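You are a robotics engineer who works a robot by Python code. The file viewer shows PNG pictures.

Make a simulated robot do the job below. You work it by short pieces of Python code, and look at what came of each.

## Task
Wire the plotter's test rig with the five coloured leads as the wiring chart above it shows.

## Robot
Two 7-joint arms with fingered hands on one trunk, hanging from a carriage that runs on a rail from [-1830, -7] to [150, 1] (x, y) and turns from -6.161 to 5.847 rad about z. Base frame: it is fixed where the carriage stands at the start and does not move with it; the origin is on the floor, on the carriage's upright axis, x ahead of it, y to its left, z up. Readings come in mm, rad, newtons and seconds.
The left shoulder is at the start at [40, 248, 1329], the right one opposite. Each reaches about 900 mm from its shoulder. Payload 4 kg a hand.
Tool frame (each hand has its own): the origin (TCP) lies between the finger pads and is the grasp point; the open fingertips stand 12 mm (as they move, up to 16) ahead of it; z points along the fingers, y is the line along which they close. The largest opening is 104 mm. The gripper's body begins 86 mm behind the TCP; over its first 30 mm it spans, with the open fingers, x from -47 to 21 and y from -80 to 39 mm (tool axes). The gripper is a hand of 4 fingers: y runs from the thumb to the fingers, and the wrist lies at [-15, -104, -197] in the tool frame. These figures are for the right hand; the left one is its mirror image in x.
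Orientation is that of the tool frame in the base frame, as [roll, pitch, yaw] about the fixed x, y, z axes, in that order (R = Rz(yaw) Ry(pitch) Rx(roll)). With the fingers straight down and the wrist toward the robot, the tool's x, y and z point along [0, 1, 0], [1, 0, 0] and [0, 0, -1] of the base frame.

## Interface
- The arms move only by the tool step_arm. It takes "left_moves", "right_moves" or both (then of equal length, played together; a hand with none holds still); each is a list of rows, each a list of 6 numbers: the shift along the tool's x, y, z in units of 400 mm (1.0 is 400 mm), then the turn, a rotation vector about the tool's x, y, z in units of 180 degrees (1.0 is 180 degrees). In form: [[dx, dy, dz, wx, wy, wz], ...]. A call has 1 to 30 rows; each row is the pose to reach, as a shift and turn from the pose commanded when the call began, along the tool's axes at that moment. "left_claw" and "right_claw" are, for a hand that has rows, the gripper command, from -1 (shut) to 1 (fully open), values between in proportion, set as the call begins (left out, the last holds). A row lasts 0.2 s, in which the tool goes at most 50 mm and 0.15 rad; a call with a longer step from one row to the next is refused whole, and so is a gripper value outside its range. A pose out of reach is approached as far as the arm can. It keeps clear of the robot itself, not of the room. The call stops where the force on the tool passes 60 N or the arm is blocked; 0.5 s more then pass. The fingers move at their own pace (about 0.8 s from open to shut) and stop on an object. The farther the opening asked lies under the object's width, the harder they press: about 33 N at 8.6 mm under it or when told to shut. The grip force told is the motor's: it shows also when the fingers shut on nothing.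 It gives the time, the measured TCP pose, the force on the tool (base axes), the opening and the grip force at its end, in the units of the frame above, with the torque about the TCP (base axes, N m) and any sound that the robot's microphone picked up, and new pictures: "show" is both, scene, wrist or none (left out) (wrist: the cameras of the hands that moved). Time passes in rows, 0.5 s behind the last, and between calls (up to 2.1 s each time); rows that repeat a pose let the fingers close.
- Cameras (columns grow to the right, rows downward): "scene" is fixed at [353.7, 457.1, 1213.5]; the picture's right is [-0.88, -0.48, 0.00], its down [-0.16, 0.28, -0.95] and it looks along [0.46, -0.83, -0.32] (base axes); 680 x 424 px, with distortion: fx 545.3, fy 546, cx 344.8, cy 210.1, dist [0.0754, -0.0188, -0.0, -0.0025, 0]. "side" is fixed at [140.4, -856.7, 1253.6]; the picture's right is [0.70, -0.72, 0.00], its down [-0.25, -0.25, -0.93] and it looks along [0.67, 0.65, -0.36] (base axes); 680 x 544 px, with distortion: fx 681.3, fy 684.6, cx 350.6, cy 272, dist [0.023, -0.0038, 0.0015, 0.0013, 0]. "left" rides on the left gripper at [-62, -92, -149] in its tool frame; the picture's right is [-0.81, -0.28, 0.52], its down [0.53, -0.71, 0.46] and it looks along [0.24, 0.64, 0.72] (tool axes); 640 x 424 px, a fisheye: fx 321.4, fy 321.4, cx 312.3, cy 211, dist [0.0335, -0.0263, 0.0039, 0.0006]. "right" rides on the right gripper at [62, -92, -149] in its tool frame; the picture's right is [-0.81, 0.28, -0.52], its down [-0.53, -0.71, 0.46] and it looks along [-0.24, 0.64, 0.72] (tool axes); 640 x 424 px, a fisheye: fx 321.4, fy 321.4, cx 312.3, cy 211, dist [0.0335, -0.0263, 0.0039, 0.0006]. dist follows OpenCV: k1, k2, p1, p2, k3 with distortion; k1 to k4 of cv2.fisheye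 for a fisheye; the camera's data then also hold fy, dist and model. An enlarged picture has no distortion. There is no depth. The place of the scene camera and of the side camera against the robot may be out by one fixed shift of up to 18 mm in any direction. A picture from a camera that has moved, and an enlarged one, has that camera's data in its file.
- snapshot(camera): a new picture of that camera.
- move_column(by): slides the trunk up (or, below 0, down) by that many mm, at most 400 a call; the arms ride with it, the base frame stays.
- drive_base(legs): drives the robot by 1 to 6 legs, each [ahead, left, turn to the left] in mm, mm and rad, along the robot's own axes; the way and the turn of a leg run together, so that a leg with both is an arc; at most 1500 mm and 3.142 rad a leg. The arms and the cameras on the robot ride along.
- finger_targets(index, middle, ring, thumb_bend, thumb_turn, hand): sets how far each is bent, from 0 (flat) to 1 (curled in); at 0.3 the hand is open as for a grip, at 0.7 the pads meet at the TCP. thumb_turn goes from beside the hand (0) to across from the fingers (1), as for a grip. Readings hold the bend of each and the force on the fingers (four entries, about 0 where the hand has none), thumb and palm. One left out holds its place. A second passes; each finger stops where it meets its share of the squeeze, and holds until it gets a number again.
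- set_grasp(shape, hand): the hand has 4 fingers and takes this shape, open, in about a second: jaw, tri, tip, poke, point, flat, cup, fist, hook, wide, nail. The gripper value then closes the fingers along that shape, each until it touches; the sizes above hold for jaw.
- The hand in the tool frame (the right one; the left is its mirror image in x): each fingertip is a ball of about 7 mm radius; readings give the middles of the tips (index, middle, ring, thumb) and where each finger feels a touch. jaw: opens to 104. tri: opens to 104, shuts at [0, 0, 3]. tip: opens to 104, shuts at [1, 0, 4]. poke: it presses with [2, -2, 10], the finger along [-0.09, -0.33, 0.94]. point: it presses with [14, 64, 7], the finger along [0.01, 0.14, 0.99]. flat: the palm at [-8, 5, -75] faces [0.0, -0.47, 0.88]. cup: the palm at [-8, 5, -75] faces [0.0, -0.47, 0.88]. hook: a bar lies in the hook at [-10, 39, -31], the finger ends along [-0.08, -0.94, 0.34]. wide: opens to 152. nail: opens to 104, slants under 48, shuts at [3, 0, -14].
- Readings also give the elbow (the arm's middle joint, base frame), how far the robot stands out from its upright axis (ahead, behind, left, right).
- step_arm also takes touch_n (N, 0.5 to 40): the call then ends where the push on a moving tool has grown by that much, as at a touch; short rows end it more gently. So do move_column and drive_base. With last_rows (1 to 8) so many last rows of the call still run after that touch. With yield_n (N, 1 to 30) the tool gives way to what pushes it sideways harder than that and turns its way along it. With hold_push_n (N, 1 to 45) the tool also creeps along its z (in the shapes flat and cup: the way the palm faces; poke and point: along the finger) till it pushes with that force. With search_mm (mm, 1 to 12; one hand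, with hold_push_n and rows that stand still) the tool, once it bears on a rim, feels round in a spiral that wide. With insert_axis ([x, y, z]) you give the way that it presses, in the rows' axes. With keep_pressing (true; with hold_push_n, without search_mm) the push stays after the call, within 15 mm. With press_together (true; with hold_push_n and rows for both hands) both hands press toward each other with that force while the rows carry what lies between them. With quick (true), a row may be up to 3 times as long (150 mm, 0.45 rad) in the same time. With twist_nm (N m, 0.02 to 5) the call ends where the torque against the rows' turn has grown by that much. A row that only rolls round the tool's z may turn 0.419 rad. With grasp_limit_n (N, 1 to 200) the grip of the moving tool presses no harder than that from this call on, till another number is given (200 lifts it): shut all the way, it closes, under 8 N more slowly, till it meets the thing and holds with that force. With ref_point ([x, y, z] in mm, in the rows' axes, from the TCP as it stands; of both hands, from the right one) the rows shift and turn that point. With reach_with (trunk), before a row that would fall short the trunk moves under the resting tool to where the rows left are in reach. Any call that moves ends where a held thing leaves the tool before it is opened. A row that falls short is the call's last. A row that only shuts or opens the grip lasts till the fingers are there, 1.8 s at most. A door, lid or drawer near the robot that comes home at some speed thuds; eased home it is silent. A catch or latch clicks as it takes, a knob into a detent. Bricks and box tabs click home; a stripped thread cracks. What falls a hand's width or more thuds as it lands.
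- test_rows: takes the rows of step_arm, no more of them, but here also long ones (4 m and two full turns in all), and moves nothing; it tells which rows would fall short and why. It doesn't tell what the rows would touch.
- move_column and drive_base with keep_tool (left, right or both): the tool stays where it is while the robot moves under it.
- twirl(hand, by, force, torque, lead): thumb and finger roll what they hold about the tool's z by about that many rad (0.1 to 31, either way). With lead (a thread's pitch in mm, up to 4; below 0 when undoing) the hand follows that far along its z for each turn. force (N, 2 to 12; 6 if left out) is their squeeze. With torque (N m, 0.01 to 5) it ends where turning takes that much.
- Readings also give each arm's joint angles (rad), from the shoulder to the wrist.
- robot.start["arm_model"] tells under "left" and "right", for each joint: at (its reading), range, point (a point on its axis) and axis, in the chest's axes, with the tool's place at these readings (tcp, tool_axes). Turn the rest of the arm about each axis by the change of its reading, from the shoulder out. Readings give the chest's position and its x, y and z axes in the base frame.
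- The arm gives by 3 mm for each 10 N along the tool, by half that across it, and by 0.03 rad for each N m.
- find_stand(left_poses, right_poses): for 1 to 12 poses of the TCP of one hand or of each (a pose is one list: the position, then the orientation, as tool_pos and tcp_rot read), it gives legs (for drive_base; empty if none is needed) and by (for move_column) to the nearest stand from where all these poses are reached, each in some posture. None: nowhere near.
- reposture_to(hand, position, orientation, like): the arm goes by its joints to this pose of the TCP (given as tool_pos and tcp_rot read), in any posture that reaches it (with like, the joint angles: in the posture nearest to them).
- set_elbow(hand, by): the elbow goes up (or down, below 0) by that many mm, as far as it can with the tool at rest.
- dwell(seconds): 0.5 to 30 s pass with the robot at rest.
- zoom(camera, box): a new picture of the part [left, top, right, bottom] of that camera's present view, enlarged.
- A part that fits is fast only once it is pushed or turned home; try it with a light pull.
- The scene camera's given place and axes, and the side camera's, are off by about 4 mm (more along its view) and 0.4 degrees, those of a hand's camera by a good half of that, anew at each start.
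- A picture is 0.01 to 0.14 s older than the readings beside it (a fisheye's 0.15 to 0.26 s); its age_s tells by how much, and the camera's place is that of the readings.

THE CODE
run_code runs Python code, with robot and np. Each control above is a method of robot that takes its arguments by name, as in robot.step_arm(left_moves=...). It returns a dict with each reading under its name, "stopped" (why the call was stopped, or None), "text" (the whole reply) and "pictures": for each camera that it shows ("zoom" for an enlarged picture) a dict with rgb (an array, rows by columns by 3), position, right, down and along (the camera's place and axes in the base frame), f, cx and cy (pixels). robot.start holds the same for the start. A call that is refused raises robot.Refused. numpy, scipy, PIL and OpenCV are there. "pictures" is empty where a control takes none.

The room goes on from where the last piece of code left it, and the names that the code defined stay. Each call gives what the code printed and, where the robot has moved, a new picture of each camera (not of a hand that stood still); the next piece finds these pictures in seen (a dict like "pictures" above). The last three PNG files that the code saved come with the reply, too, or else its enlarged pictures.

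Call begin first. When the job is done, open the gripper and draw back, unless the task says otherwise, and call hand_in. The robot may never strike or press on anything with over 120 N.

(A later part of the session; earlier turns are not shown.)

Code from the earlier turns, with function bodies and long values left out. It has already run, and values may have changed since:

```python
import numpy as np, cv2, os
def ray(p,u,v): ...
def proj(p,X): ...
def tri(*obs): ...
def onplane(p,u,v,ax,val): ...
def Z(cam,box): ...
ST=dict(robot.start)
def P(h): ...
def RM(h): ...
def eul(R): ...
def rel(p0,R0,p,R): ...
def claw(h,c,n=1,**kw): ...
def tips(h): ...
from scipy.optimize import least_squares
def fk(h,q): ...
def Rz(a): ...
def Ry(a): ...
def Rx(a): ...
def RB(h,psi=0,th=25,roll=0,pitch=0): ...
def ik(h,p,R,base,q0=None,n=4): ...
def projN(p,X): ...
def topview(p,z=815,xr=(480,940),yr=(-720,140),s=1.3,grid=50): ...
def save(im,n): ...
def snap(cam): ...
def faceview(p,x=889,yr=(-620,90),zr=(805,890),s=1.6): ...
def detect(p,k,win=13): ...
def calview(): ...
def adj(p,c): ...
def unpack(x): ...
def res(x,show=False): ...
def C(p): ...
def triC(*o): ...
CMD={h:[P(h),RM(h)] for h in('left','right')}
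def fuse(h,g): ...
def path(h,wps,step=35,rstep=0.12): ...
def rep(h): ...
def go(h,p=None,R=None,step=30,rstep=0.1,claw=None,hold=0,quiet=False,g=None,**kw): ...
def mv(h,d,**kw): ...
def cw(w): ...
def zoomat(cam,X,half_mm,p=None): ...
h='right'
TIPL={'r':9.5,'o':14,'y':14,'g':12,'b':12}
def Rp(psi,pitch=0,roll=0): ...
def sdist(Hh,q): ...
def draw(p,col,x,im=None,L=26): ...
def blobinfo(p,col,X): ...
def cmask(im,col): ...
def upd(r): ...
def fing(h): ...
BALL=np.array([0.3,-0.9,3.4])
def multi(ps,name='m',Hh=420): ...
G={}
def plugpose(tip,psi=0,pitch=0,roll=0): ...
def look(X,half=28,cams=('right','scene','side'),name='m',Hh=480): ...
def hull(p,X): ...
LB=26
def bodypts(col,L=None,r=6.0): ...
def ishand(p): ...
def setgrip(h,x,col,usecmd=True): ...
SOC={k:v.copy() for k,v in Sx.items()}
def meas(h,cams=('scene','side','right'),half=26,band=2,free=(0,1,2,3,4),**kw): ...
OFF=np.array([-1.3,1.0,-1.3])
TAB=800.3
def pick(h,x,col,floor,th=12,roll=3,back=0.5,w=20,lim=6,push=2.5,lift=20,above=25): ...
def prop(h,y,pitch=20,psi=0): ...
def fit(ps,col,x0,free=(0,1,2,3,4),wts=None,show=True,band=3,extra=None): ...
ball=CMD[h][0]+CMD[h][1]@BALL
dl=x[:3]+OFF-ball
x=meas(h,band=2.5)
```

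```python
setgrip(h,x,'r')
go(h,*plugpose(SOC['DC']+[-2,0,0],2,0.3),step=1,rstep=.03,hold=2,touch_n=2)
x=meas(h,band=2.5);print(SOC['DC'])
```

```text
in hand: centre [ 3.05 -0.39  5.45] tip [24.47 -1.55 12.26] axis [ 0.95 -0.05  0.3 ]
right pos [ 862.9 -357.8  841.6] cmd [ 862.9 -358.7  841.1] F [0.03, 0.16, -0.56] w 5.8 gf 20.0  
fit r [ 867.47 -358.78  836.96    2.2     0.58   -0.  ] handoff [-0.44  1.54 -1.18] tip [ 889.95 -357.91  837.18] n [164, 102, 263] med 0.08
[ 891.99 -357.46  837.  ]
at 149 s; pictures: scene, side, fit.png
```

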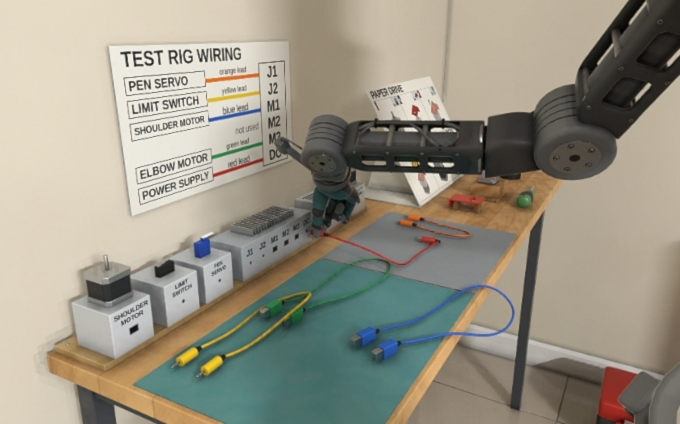

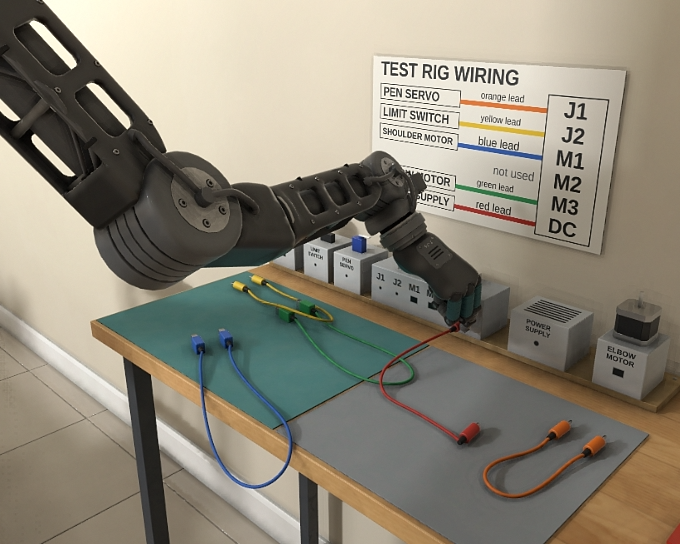

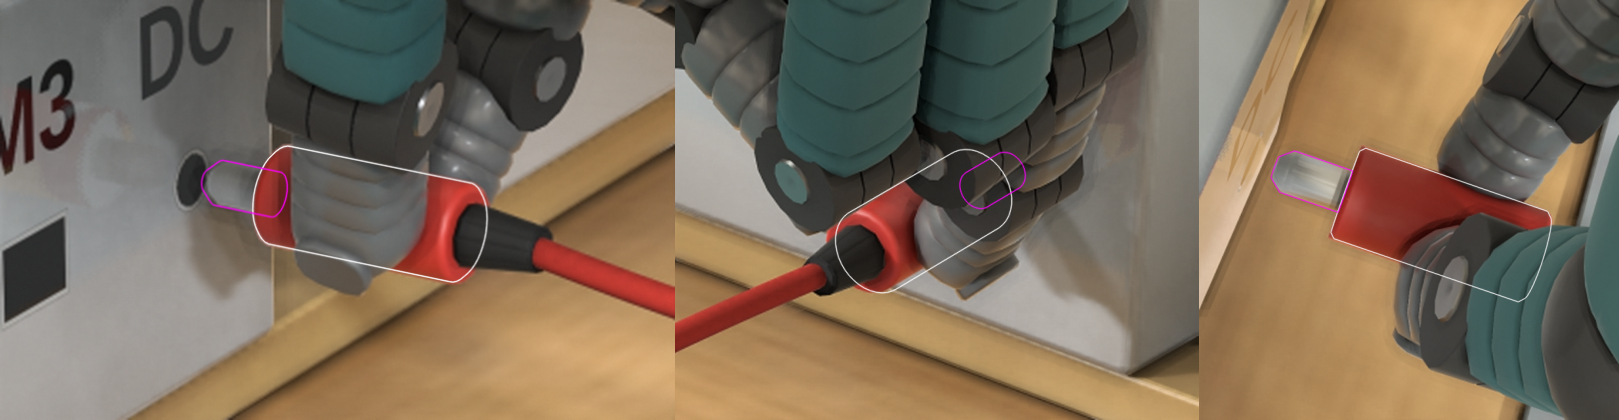

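```python
setgrip(h,x,'r')
mv(h,[0,0,-0.3],quiet=True)
def creep(h,n,d=1.5,fmax=4):
    for i in range(n):
        r=mv(h,[d,0,0],step=.75,hold=3,quiet=True,touch_n=fmax+1);F=np.array(ST.get(h+'_mean force') if ST['_mean'] else ST[h+'_force'])
        print(' ',CMD[h][0].round(1),P(h),F,ST[h+'_grip_width'],ST[h+'_finger forces'][0],(r['stopped'] or '')[:70],ST['_snd'])
        if r['stopped'] or np.linalg.norm(F)>fmax:break
creep(h,5,1.2,3)
x=meas(h,band=3)
```

```text
in hand: centre [3.06 0.14 5.35] tip [24.5  -1.1  12.05] axis [ 0.95 -0.06  0.3 ]
  [ 864.1 -358.7  840.8] [ 863.7 -357.7  841.7] [ 0.55  0.04 -0.07] 5.9 17.7  
  [ 865.3 -358.7  840.8] [ 864.6 -358.9  842. ] [ 0.07 -0.27 -0.05] 5.9 17.7  
  [ 865.3 -358.7  840.8] [ 864.2 -359.2  842.5] [-0.13 -0.18  0.37] 0.2 0.1 stopped in row 4 (right hand): the held thing left the tool; the comma 
fit r [ 869.87 -358.78  836.66    2.2     0.58    0.  ] handoff [-1.3  1.  -1.3] tip [ 892.35 -357.91  836.88] n [0, 0, 0] med 0.0
at 153 s; pictures: scene, right, side, fit.png
```

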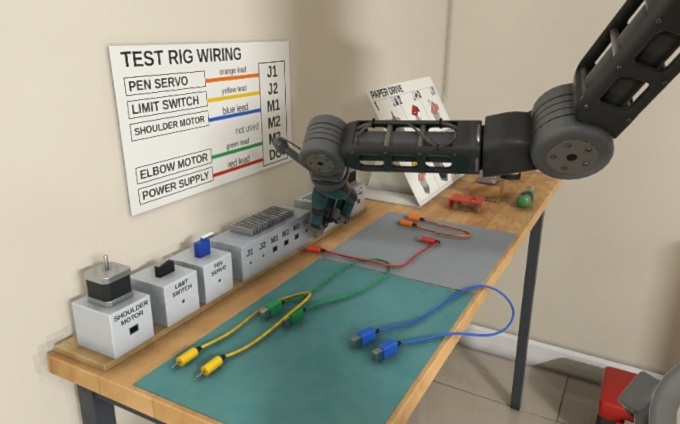

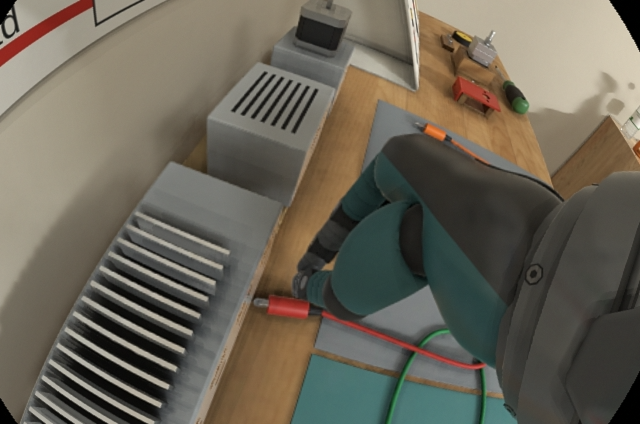

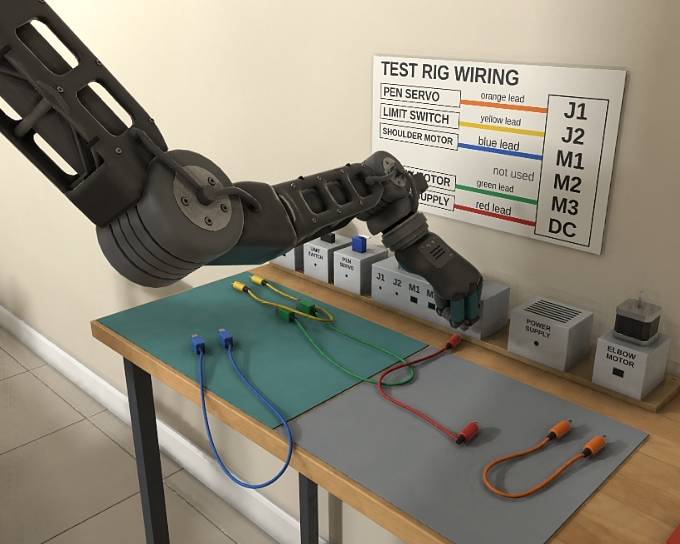

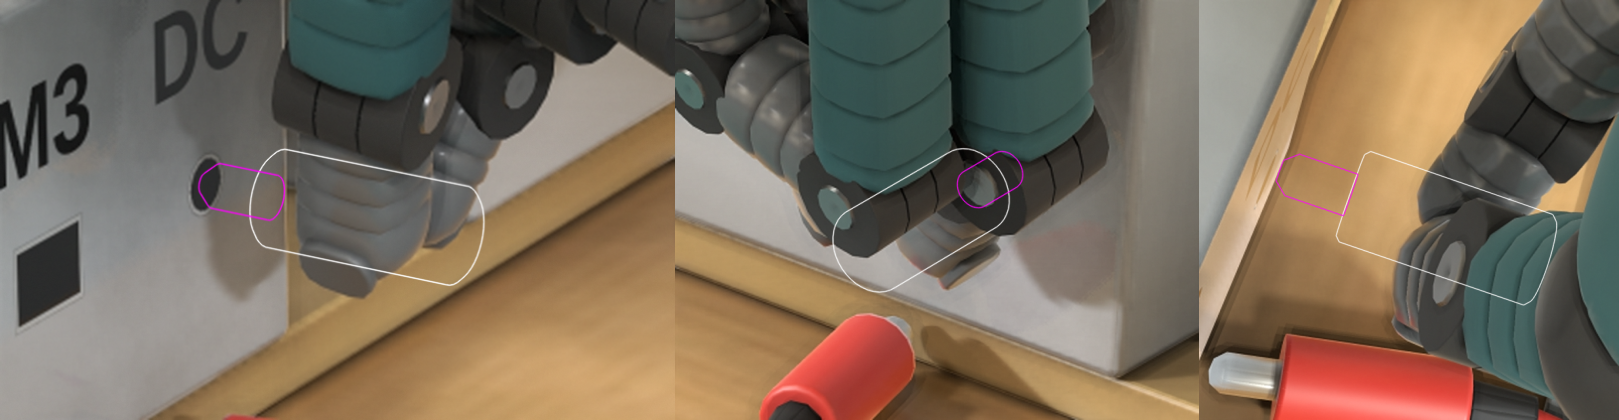

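```python
def locate(col,X,cams=('scene','side','right'),half=40,psi=None,roll=0,band=3,show=True,free=(0,1,2,3,4)):
    X=np.array(X,float);ps=[zoomat(cm,X,half*(1 if cm in('left','right') else 1.3)) for cm in cams]
    est=[]
    for p in ps:
        try: est.append(onplane(C(p),*blobinfo(p,col,X)[0],2,X[2]))
        except Exception: pass
    c=np.median(est,0);print(np.round(est,1).tolist())
    G['ps']=ps
    return fit(ps,col,list(c)+[psi,0,roll],band=band,show=show,free=free)
CMD[h][0]=P(h)
go(h,[835,-345,865],RB(h,10,25),claw=cw(22),grasp_limit_n=200,hold=2)
x=locate('r',[862,-350,807.4],psi=14,show=False)
ok=pick(h,x,'r',TAB,roll=2)
if ok:
    x=meas(h,band=3.5);setgrip(h,x,'r')
```

```text
right pos [ 837.4 -343.3  864.2] cmd [ 835.6 -344.6  864.8] F [-0.08, 0.16, 0.29] w 19.3 gf 0.0  
[[869.8, -347.2, 807.4], [874.0, -346.0, 807.4], [867.6, -347.0, 807.4]]
fit r [ 868.98 -347.27  807.45   12.78    0.39    0.  ] handoff [-1.93  0.62  1.2 ] tip [ 890.92 -342.29  807.61] n [217, 176, 273] med 0.07
right pos [ 867.  -348.5  815. ] cmd [ 866.4 -347.6  816. ] F [0.1, -0.2, -0.1] w 19.2 gf 0.1  
right pos [ 866.8 -346.6  814.1] cmd [ 866.4 -347.6  814.1] F [-0.2, 0.1, 1.0] w 19.4 gf 0.1 STOP: stopped in row 8 (right hand): the force on the tool changed by as much as was asked; the commanded pose now lies on the row's line, as far along as the tool got 
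 tips [[-0.5, 17.9, 4.7], [0.1, -19.3, 3.1]] touch [[-4.9, 18.2, 11.5], None, None, None] [0.6, 0.0, 0.0, 0.0, 0.0, 0.0] [0.61, 0.93, 0.95, 0.62, 1.0]
right pos [ 868.5 -347.6  812.7] cmd [ 868.5 -347.6  812.7] F [-0.59, -0.59, 2.98] w 5.2 gf 6.1  
 tips [[1.6, 10.3, 5.5], [-0.1, -12.0, 3.4]] touch [[0.8, 5.0, 6.1], None, None, [-0.5, -6.1, 5.1]] [7.1, 0.1, 0.0, 0.1, 6.2, 0.0] [0.66, 1.0, 1.0, 0.67, 1.0]
right pos [ 867.5 -346.7  832.3] cmd [ 868.5 -347.6  832.7] F [-0.5, 0.1, 0.3] w 3.8 gf 6.4  
 tips [[2.1, 10.2, 3.8], [1.0, -12.0, 2.4]] touch [[0.9, 5.2, 6.3], None, None, [-0.3, -6.0, 4.9]] [5.5, 0.0, 0.0, 0.0, 5.5, 0.0] [0.67, 1.0, 1.0, 0.68, 1.0]
fit r [ 869.48 -345.48  825.91   14.53    0.86    0.  ] handoff [-1.18  1.61 -0.48] tip [ 891.26 -339.83  826.25] n [172, 165, 267] med 0.16
in hand: centre [-0.03 -1.61  7.  ] tip [22.03 -2.3  11.37] axis [ 0.98 -0.03  0.19]
at 163 s; pictures: scene, right, side, fit.png
```

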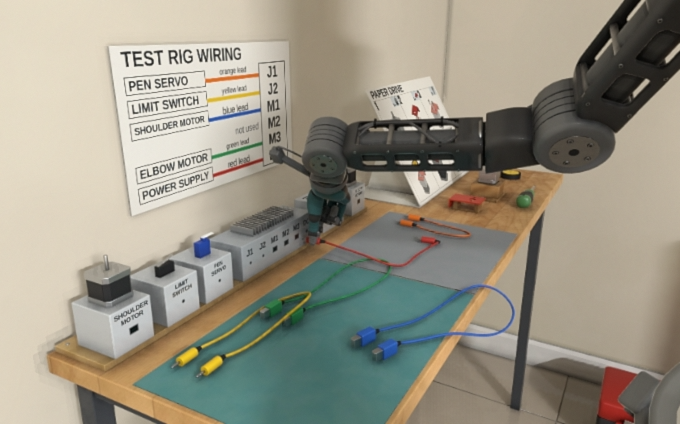

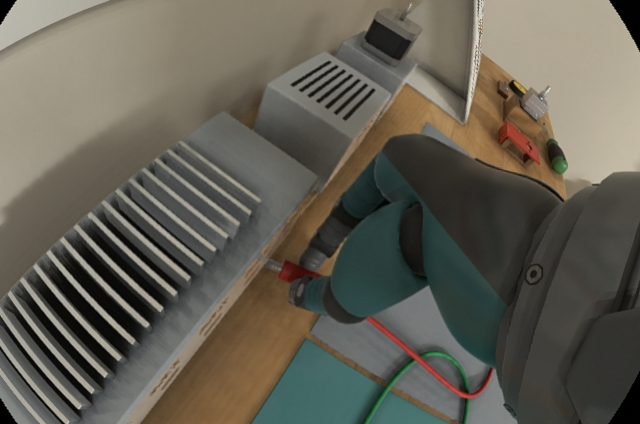

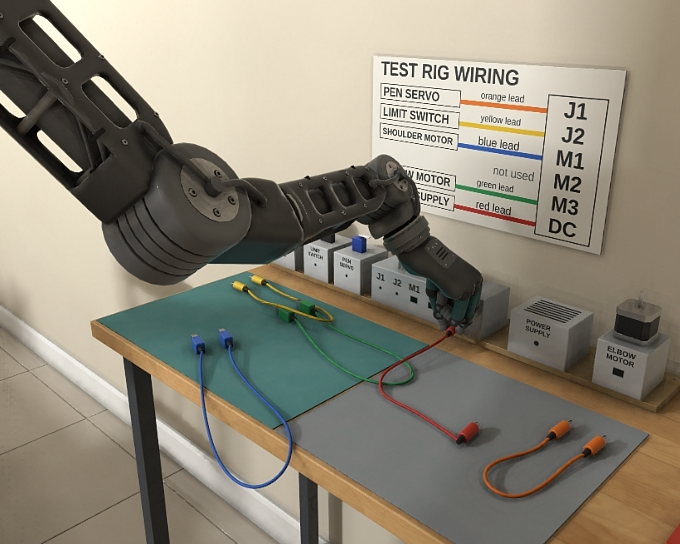

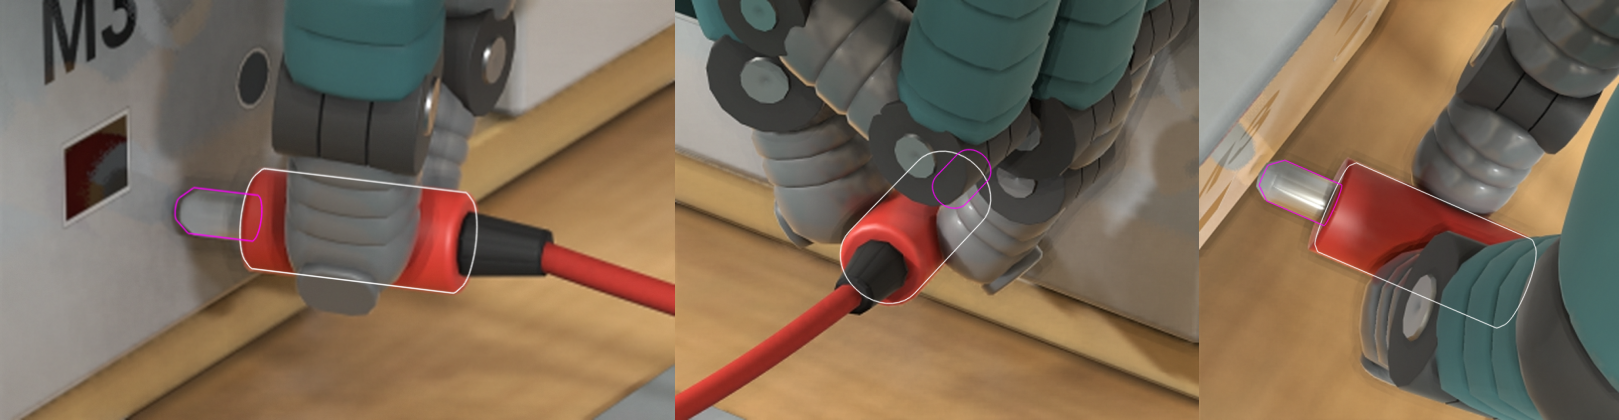

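```python
def prop(h,y,pitch=16,psi=0,over=4.0):
    a_=Rp(psi,pitch)[:,0];n_=Rp(psi,pitch)[:,2]
    tip=np.array([892.3,y,811.2])+(over+TIPL[G['col']])*a_+6*n_
    go(h,*plugpose(tip+[-24,0,12],psi,pitch,0),step=10,rstep=.07,quiet=True)
    r=go(h,*plugpose(tip+[0,0,5],psi,pitch,0),step=4,touch_n=3,quiet=True)
    if r['stopped']:rep(h);return False
    mv(h,[0,0,-5],step=.7,touch_n=1.2,hold=1);fing(h);return True
def cangle(h,n=5):
    A=[]
    for i in range(n):
        upd(robot.dwell(seconds=.5));t=ST.get(h+'_touch')
        if t is None or t[0] is None or t[3] is None:print('no touch');return
        A.append([t[0],t[3]])
    A=np.mean(A,0);T=tips(h)[[0,3]];D=A-T
    print(' touch',A.round(1).tolist(),'tips',T.tolist(),'ang',np.degrees(np.arctan2(D[:,2],np.abs(D[:,1]))).round(0),'w',ST[h+'_grip_width'],'N',ST[h+'_finger forces'][0])
mv(h,[-8,0,3],quiet=True)
prop(h,-399)
claw(h,cw(16),5)
mv(h,[0,0,-8],step=.7,touch_n=1.5);fing(h)
G['c']=BALL-OFF@CMD[h][1]
x=meas(h,band=3.5)
print('plug-ball in plug axes',Rp(*x[3:]).T@(x[:3]+OFF-P(h)-RM(h)@BALL))
```

```text
right pos [ 877.8 -401.3  820.5] cmd [ 878.6 -400.6  820.8] F [0.8, -0.1, -0.6] w 3.6 gf 5.7  
 tips [[0.3, 9.9, 3.3], [1.0, -12.0, 2.4]] touch [[0.5, 5.1, 5.1], None, None, [1.6, -5.7, 4.7]] [5.6, 0.0, 0.0, 0.0, 5.7, 0.0] [0.66, 1.0, 1.0, 0.68, 1.0]
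right pos [ 878.2 -401.9  812.5] cmd [ 878.6 -400.6  812.8] F [0.7, 0.2, -0.2] w 16.0 gf 0.1 STOP: stopped in row 12 (right hand): the force on the tool changed by as much as was asked; the commanded pose now lies on the row's line, as far along as the tool got 
 tips [[-0.2, 16.3, 3.9], [0.3, -16.9, 2.9]] touch [[-5.0, 16.5, 10.8], None, None, None] [0.5, 0.1, 0.0, 0.1, 0.1, 0.0] [0.63, 0.93, 0.95, 0.64, 1.0]
fit r [ 880.11 -399.84  813.5    -3.63   10.97    0.09] handoff [ 0.29  1.06 -0.43] tip [ 902.15 -401.24  817.79] n [92, 0, 379] med 0.08
plug-ball in plug axes [-0.84  1.98  2.76]
at 175 s; pictures: scene, right, side, fit.png
```

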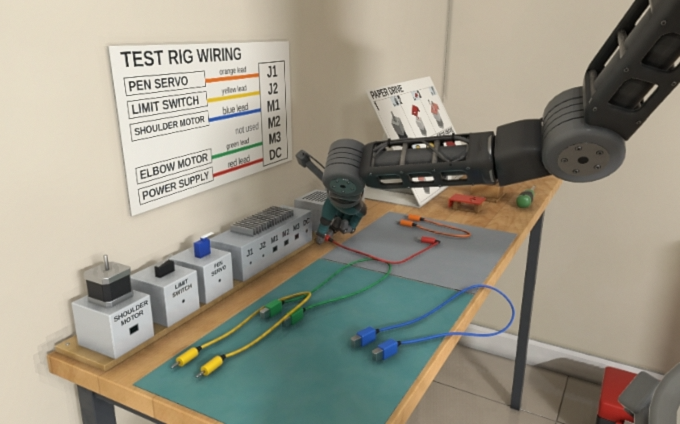

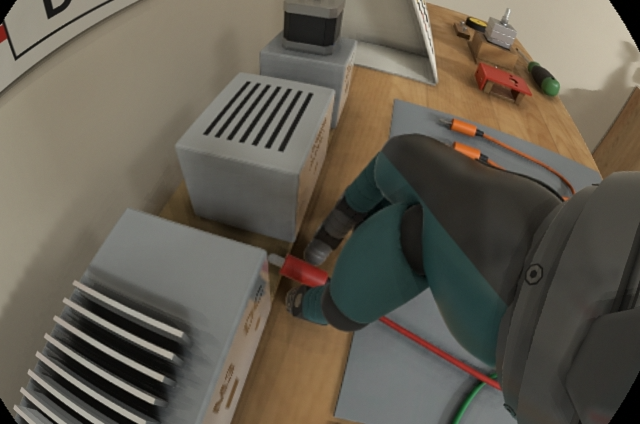

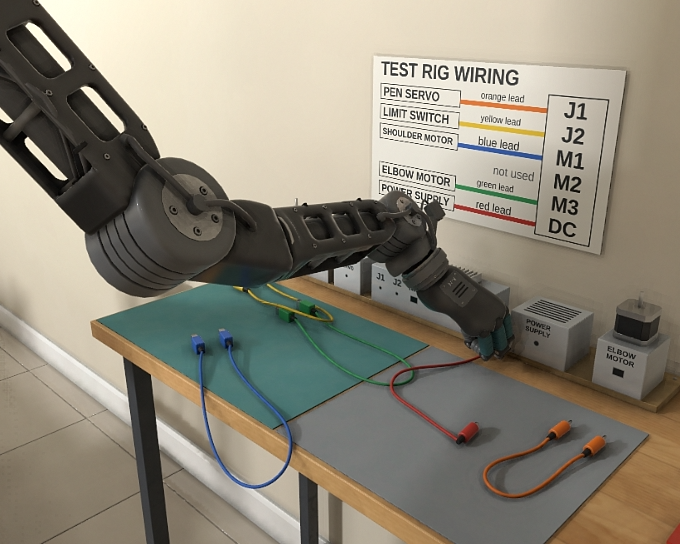

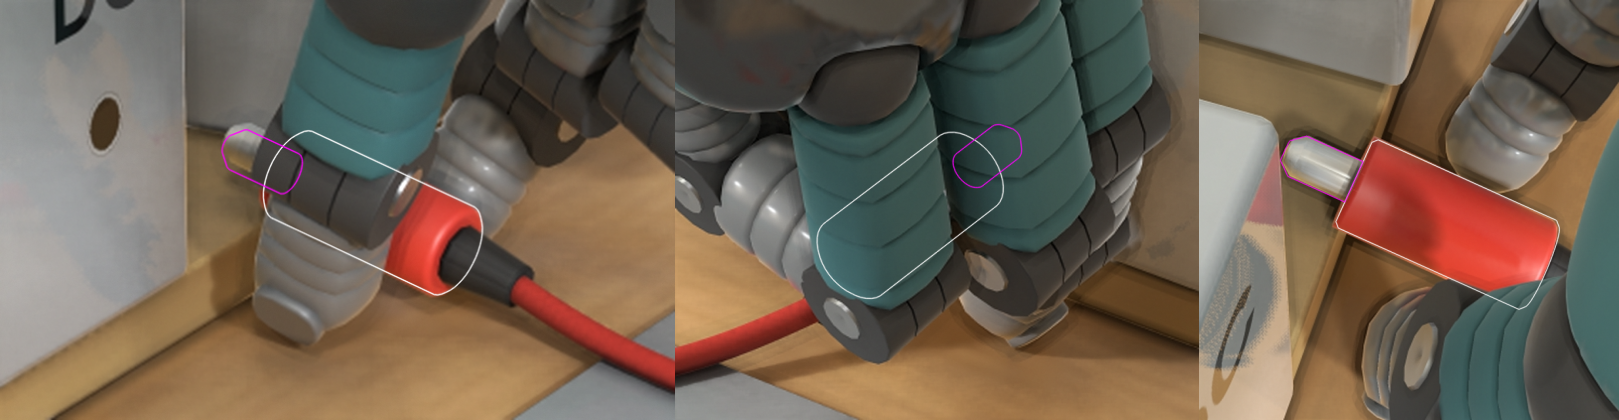

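```python
mv(h,[-1,0.7,0.6],quiet=True)
go(h,claw=-1,hold=6,grasp_limit_n=8);cangle(h,3)
mv(h,[-2,0,6],step=2,hold=1);cangle(h,3)
for gl in(14,20):
    go(h,claw=-1,hold=6,grasp_limit_n=gl,quiet=True);cangle(h,3)
G['c']=BALL-OFF@CMD[h][1]
x=meas(h,band=3.5);setgrip(h,x,'r')
```

```text
right pos [ 877. -399.  814.] cmd [ 877.6 -399.9  813.4] F [-0.12, 0.0, -0.02] w 8.6 gf 8.1  
 touch [[0.6, 6.2, 4.0], [-0.2, -6.2, 3.0]] tips [[0.7, 11.0, 4.4], [0.4, -11.3, 2.5]] ang [-5.  6.] w 8.6 N 7.3
right pos [ 875.2 -400.1  820.4] cmd [ 875.6 -399.9  819.4] F [0.0, 0.2, 0.1] w 9.3 gf 7.9  
 touch [[0.9, 5.9, 3.7], [0.1, -5.8, 2.7]] tips [[0.7, 11.0, 4.4], [0.4, -11.3, 2.5]] ang [-7.  2.] w 9.3 N 7.6
 touch [[1.6, 6.2, 4.1], [0.9, -6.3, 2.7]] tips [[0.7, 11.0, 4.4], [-0.4, -10.6, 3.5]] ang [ -3. -11.] w 9.0 N 12.5
 touch [[0.8, 6.4, 3.0], [-0.2, -6.2, 2.7]] tips [[0.9, 10.0, 2.6], [0.2, -10.9, 3.2]] ang [ 7. -6.] w 7.3 N 18.8
fit r [ 879.61 -400.63  819.82    1.52   12.96    0.09] handoff [-0.62  1.66 -2.03] tip [ 901.53 -400.04  824.87] n [119, 39, 301] med 0.09
in hand: centre [3.74 0.65 1.43] tip [25.51 -0.61  6.97] axis [ 0.97 -0.06  0.25]
at 187 s; pictures: scene, right, side, fit.png
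```

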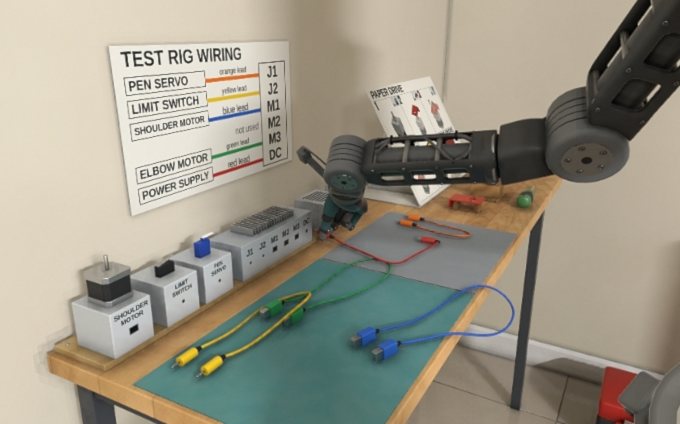

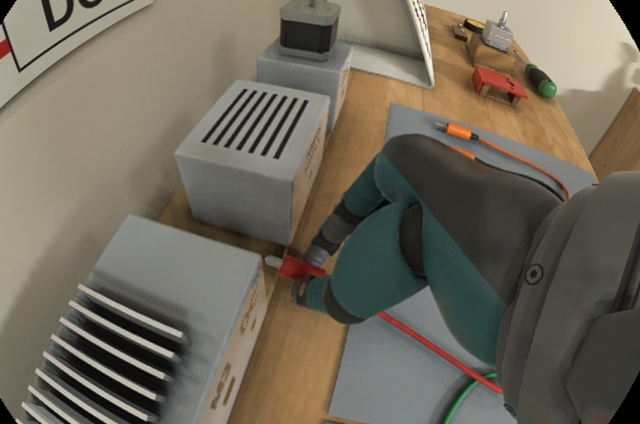

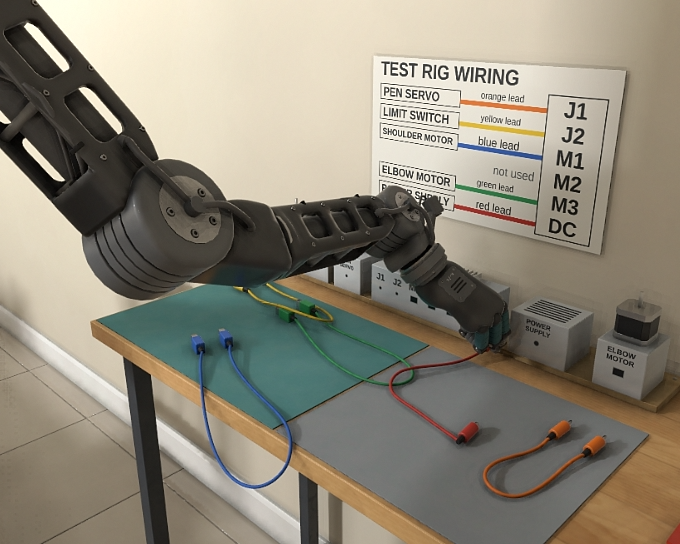

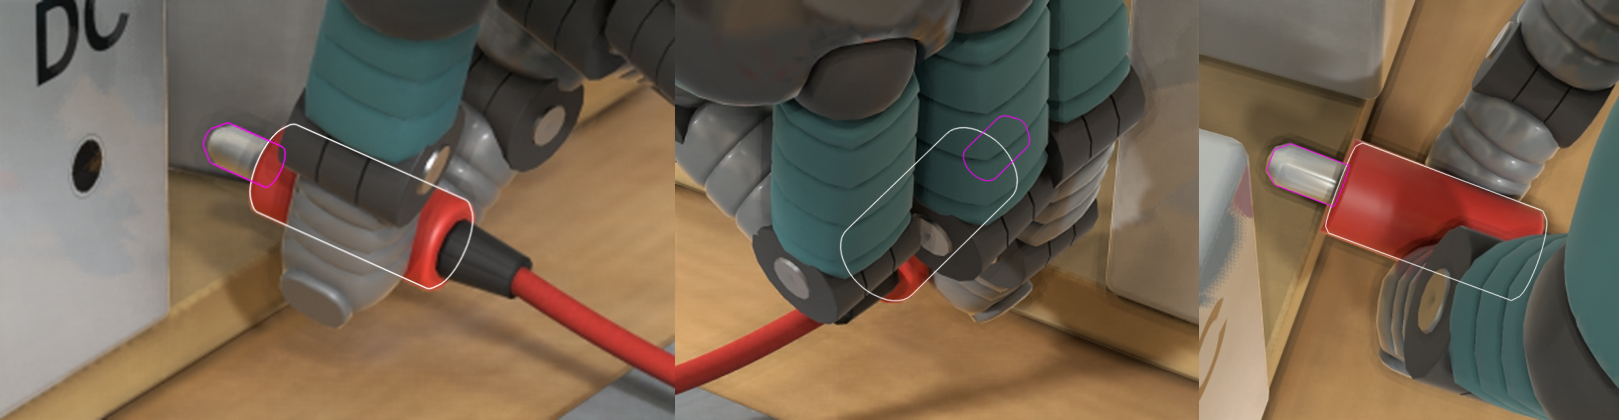

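```python
def front(h,k,roll=0,n=2,cams=('scene','side','right'),free=(0,1,2,3,4)):
    go(h,*plugpose(SOC[k]+[-14,0,0],0,0,roll),step=8,rstep=.06,g=0,quiet=True)
    go(h,*plugpose(SOC[k]+[-4,0,0],0,0,roll),step=3,hold=2,touch_n=2)
    x=meas(h,band=2.5,cams=cams,free=free);setgrip(h,x,G['col'])
    for i in range(n):
        e=x[:3]+Rp(*x[3:])[:,0]*(LB/2+TIPL[G['col']])-SOC[k]
        if i>0 and np.hypot(e[1],e[2])<.45 and abs(x[3])<2.5:break
        go(h,*plugpose(SOC[k]+[-2,0,0],x[3]*.45,x[4]*.2,x[5] if G['col'] in 'roy' else roll),step=1,rstep=.03,hold=2,touch_n=2)
        x=meas(h,band=2.5,cams=cams,free=free);setgrip(h,x,G['col'])
    print('err',x[:3]+Rp(*x[3:])[:,0]*(LB/2+TIPL[G['col']])-SOC[k]);return x
mv(h,[-22,0,10],step=6,quiet=True)
x=front(h,'DC');cangle(h,2)
```

```text
right pos [ 860.  -355.8  838.5] cmd [ 861.6 -356.6  837.5] F [0.07, -0.12, -0.18] w 7.4 gf 19.8  
fit r [ 864.85 -357.21  836.44   -0.45    0.22    0.  ] handoff [-2.59  1.7  -2.83] tip [ 887.35 -357.38  836.53] n [130, 111, 302] med 0.09
in hand: centre [2.97 0.45 1.82] tip [24.77 -0.63  7.27] axis [ 0.97 -0.05  0.24]
right pos [ 863.9 -356.6  838.6] cmd [ 864.2 -356.8  838. ] F [-0.12, -0.2, 0.2] w 7.4 gf 20.4  
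fit r [ 867.39 -357.34  837.42   -0.57    0.08    0.  ] handoff [ 0.29  0.91 -2.  ] tip [ 889.89 -357.57  837.45] n [132, 115, 294] med 0.09
in hand: centre [2.98 0.4  1.37] tip [24.8  -0.53  6.8 ] axis [ 0.97 -0.04  0.24]
right pos [ 864.  -356.3  839.1] cmd [ 864.3 -356.8  837.6] F [0.21, -0.36, -0.24] w 7.4 gf 19.7  
fit r [ 868.25 -356.94  837.21    0.11    0.28    0.  ] handoff [-0.24  0.65 -2.25] tip [ 890.75 -356.9   837.32] n [130, 111, 298] med 0.1
in hand: centre [ 3.76 -0.05  1.35] tip [25.59 -1.13  6.68] axis [ 0.97 -0.05  0.24]
err [-1.23  0.55  0.32]
 touch [[0.8, 5.8, 2.8], [-0.2, -6.2, 2.2]] tips [[0.9, 10.0, 2.6], [0.2, -10.9, 3.2]] ang [  2. -12.] w 7.4 N 18.8
at 195 s; pictures: scene, right, side, fit.png
```

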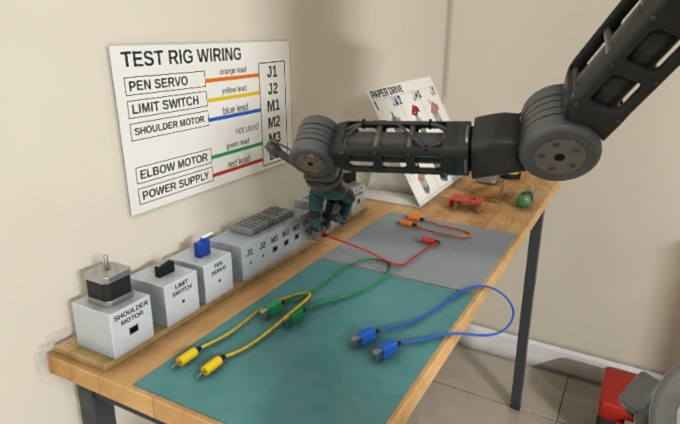

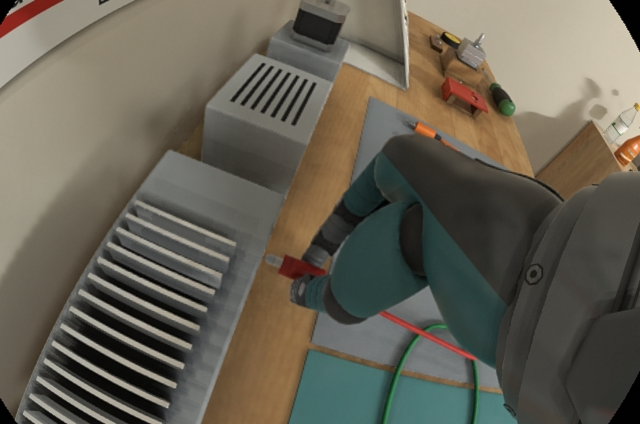

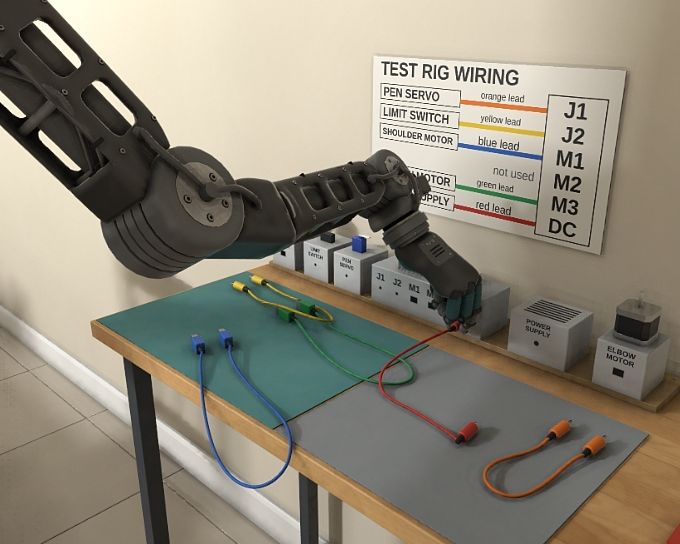

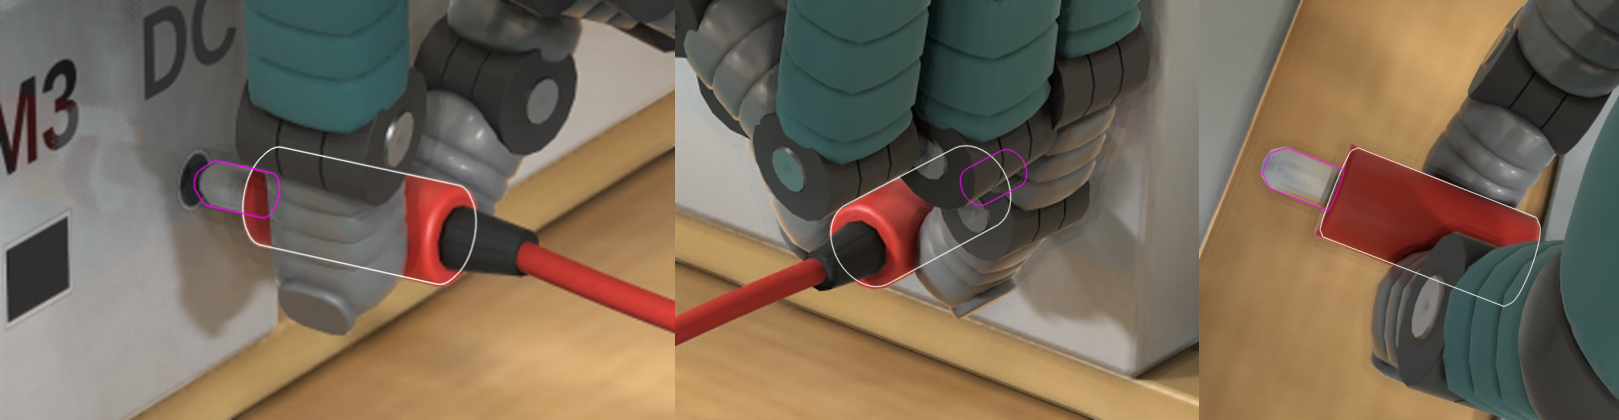

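```python
mv(h,[0,-0.3,-0.1],quiet=True)
creep(h,5,1.2,3);fing(h)
x=meas(h,band=3)
```

```text
[ 865.5 -357.1  837.5] [ 865.2 -356.2  837.1] [-0.01  0.22 -0.09] 7.4 18.7  
  [ 866.7 -357.1  837.5] [ 866.5 -356.9  837.8] [-0.23  0.52  0.21] 7.4 18.6  
  [ 867.9 -357.1  837.5] [ 867.2 -357.4  837.3] [-1.06  0.44  0.32] 7.4 18.8  
  [ 869.1 -357.1  837.5] [ 867.2 -356.7  837.6] [-1.86  0.26 -0.23] 7.4 18.8  
  [ 870.3 -357.1  837.5] [ 868.4 -356.5  837.5] [-3.26  0.17  0.23] 7.4 18.8  
 tips [[0.7, 9.8, 3.9], [0.2, -10.9, 3.2]] touch [[1.2, 5.9, 3.3], None, None, [-0.5, -5.7, 2.9]] [18.8, 0.1, 0.0, 0.0, 18.7, 0.0] [0.68, 1.0, 1.0, 0.68, 1.0]
fit r [ 872.07 -357.51  836.16    0.87    1.44    0.  ] handoff [-1.76  1.25 -2.22] tip [ 894.56 -357.17  836.73] n [129, 115, 298] med 0.11
at 202 s; pictures: scene, right, side, fit.png
```

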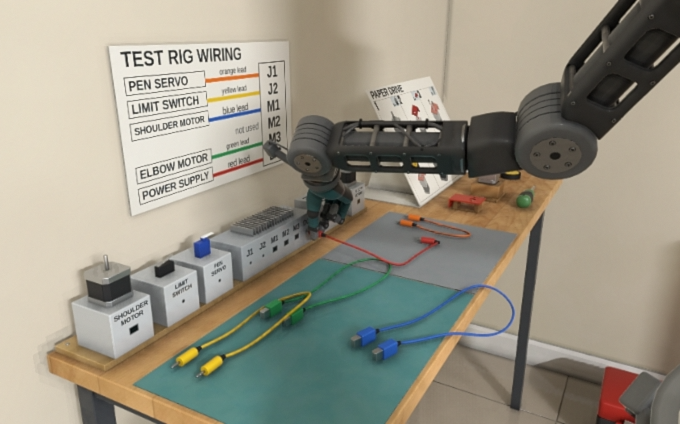

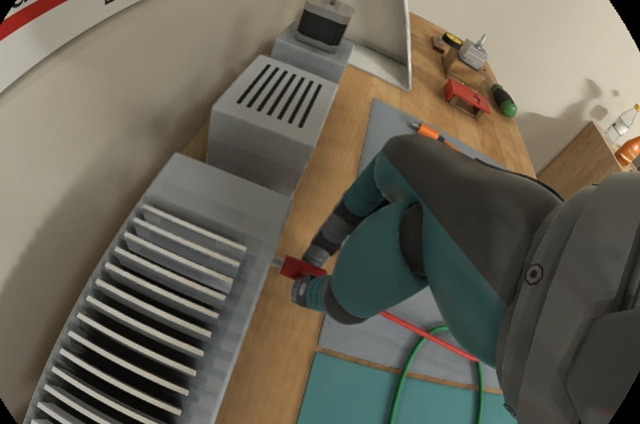

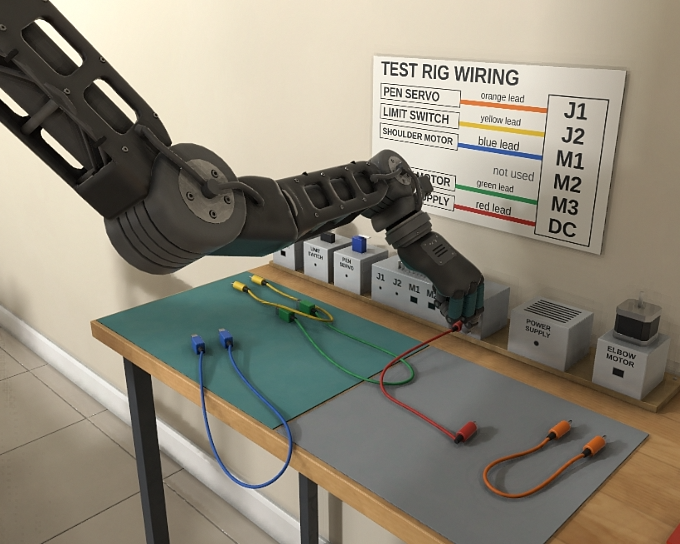

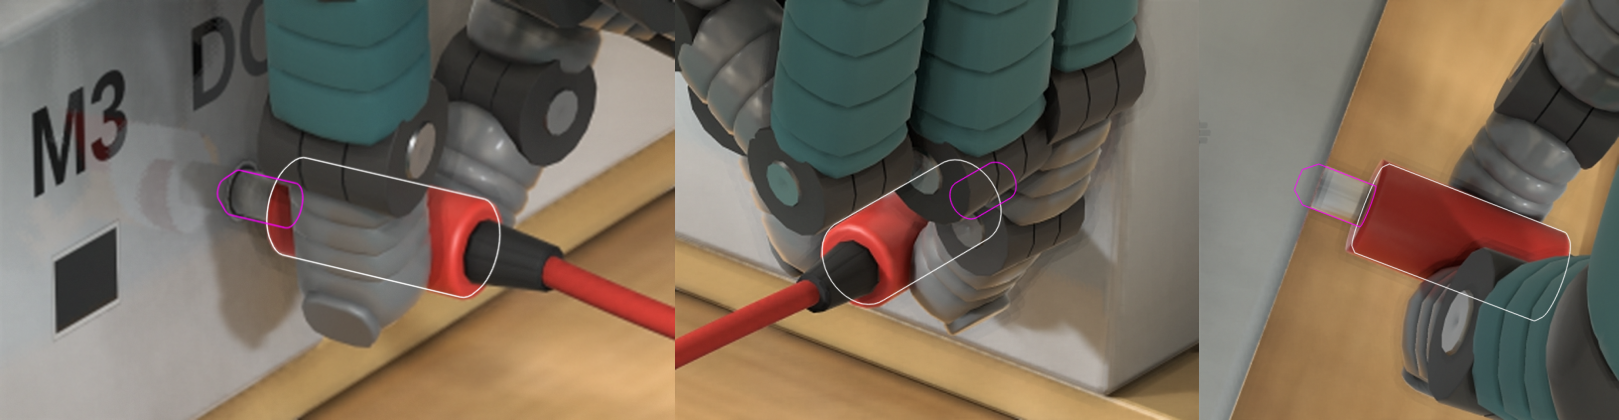

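```python
creep(h,9,1.3,8.5);fing(h)
x=meas(h,band=4)
```

```text
[ 871.6 -357.1  837.5] [ 868.8 -356.5  837.7] [-3.31 -0.12  0.07] 7.8 19.5  
  [ 872.9 -357.1  837.5] [ 870.3 -358.   836.6] [-4.99 -0.17 -0.27] 8.2 19.7  
  [ 874.2 -357.1  837.5] [ 870.  -357.   836.4] [-5.7  -0.11 -0.02] 8.1 19.3  
  [ 875.5 -357.1  837.5] [ 871.3 -357.   836.7] [-7.4  -0.17 -0.05] 8.1 19.4  
  [ 876.8 -357.1  837.5] [ 871.6 -357.7  838. ] [-9.18 -0.14  0.24] 8.1 19.5  
 tips [[0.7, 9.8, 3.9], [-0.7, -10.5, 1.8]] touch [[1.1, 6.7, 3.4], None, None, [-0.1, -5.1, 2.1]] [19.5, 0.0, 0.1, 0.1, 19.4, 0.0] [0.67, 1.0, 1.0, 0.67, 1.0]
fit r [ 874.08 -357.82  835.57    1.58    3.42    0.  ] handoff [-1.66  1.1  -1.92] tip [ 896.54 -357.2   836.91] n [133, 119, 299] med 0.12
at 208 s; pictures: scene, right, side, fit.png
```

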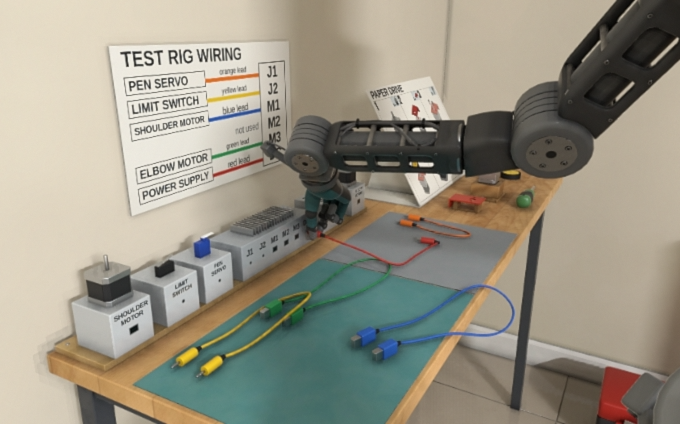

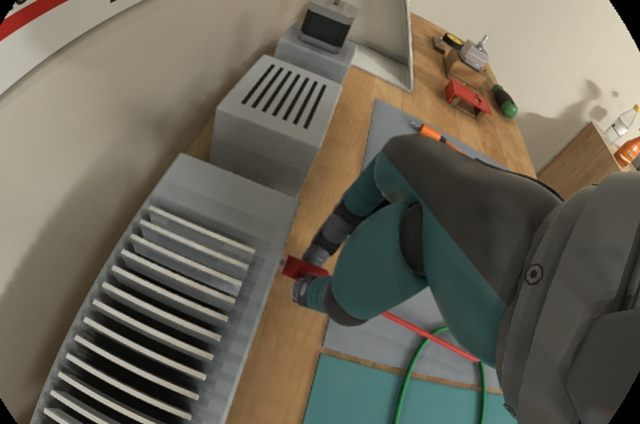

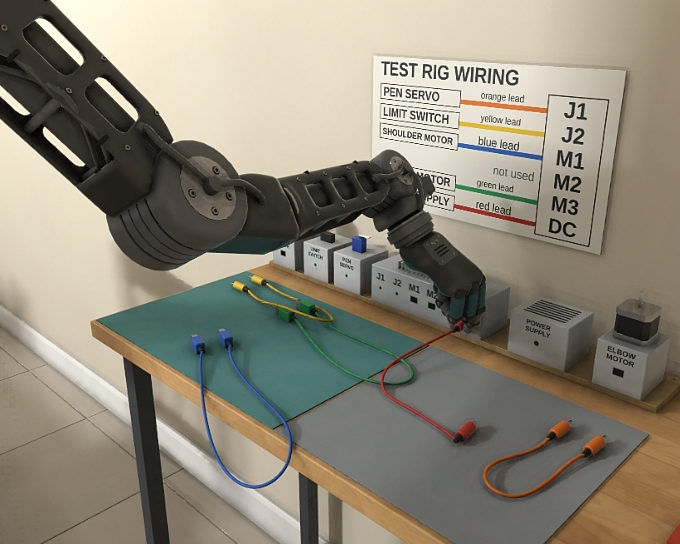

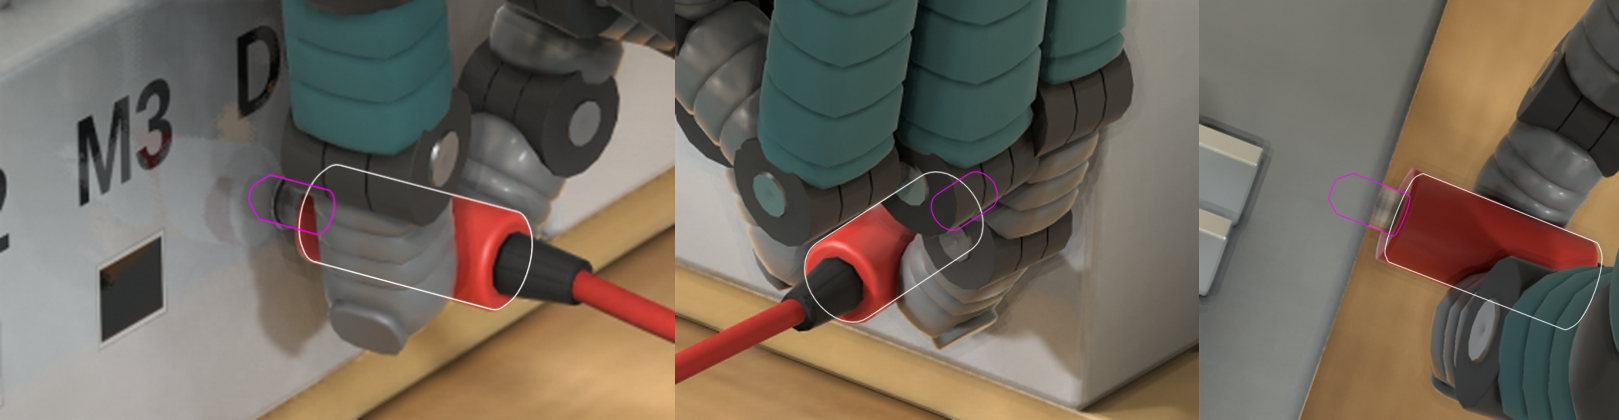

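```python
go(h,claw=-1,hold=4,grasp_limit_n=28);cangle(h,2)
mv(h,[0,0.2,1.3],step=.5,hold=3)
creep(h,9,1.3,14.5);fing(h)
setgrip(h,x,'r');G['c']=G['c']+CMD[h][1].T@np.array([2,0,1])
x=meas(h,band=4)
```

```text
right pos [ 871.6 -357.5  838. ] cmd [ 876.8 -357.1  837.5] F [-9.32, 0.08, 0.35] w 6.9 gf 27.8  
 touch [[1.0, 7.4, 3.0], [0.4, -4.8, 2.7]] tips [[0.7, 9.8, 3.9], [-0.5, -9.5, 2.4]] ang [-21.   4.] w 6.9 N 25.2
right pos [ 872.  -357.   835.8] cmd [ 876.8 -356.9  838.8] F [-8.39, 0.06, -0.32] w 6.9 gf 28.6  
  [ 878.1 -356.9  838.8] [ 872.4 -357.2  835.3] [-9.61  0.44  0.17] 6.9 25.0  
  [ 879.4 -356.9  838.8] [ 872.3 -357.1  836.6] [-11.14   0.33  -0.12] 6.9 25.1  
  [ 880.7 -356.9  838.8] [ 873.8 -356.5  836.6] [-12.99  -0.03   0.51] 6.9 25.3  
SHORT ['chest position: [142.7, 1.5, 1330.5]', 'chest axes: [[0.8678, 0.4969, -0.0018], [-0.4969, 0.8678, 0.0012], [0.0022, -0.0001, 1.0]]']
  [ 874.1 -356.6  836.3] [ 874.1 -356.6  836.3] [-14.52   0.51   0.85] 6.9 25.2  
 tips [[0.7, 9.8, 3.9], [0.1, -10.0, 2.1]] touch [[0.8, 7.3, 3.0], None, None, [0.3, -4.5, 2.1]] [25.2, 0.0, 0.1, 0.0, 26.6, 0.1] [0.67, 1.0, 1.0, 0.67, 1.0]
in hand: centre [-0.12  1.24  0.69] tip [21.96 -0.48  4.65] axis [ 0.98 -0.08  0.18]
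fit r [ 875.2  -357.99  835.45    2.03    4.42    0.  ] handoff [-0.36  0.53 -1.04] tip [ 897.62 -357.2   837.18] n [130, 118, 262] med 0.1
at 216 s; pictures: scene, side, fit.png
```

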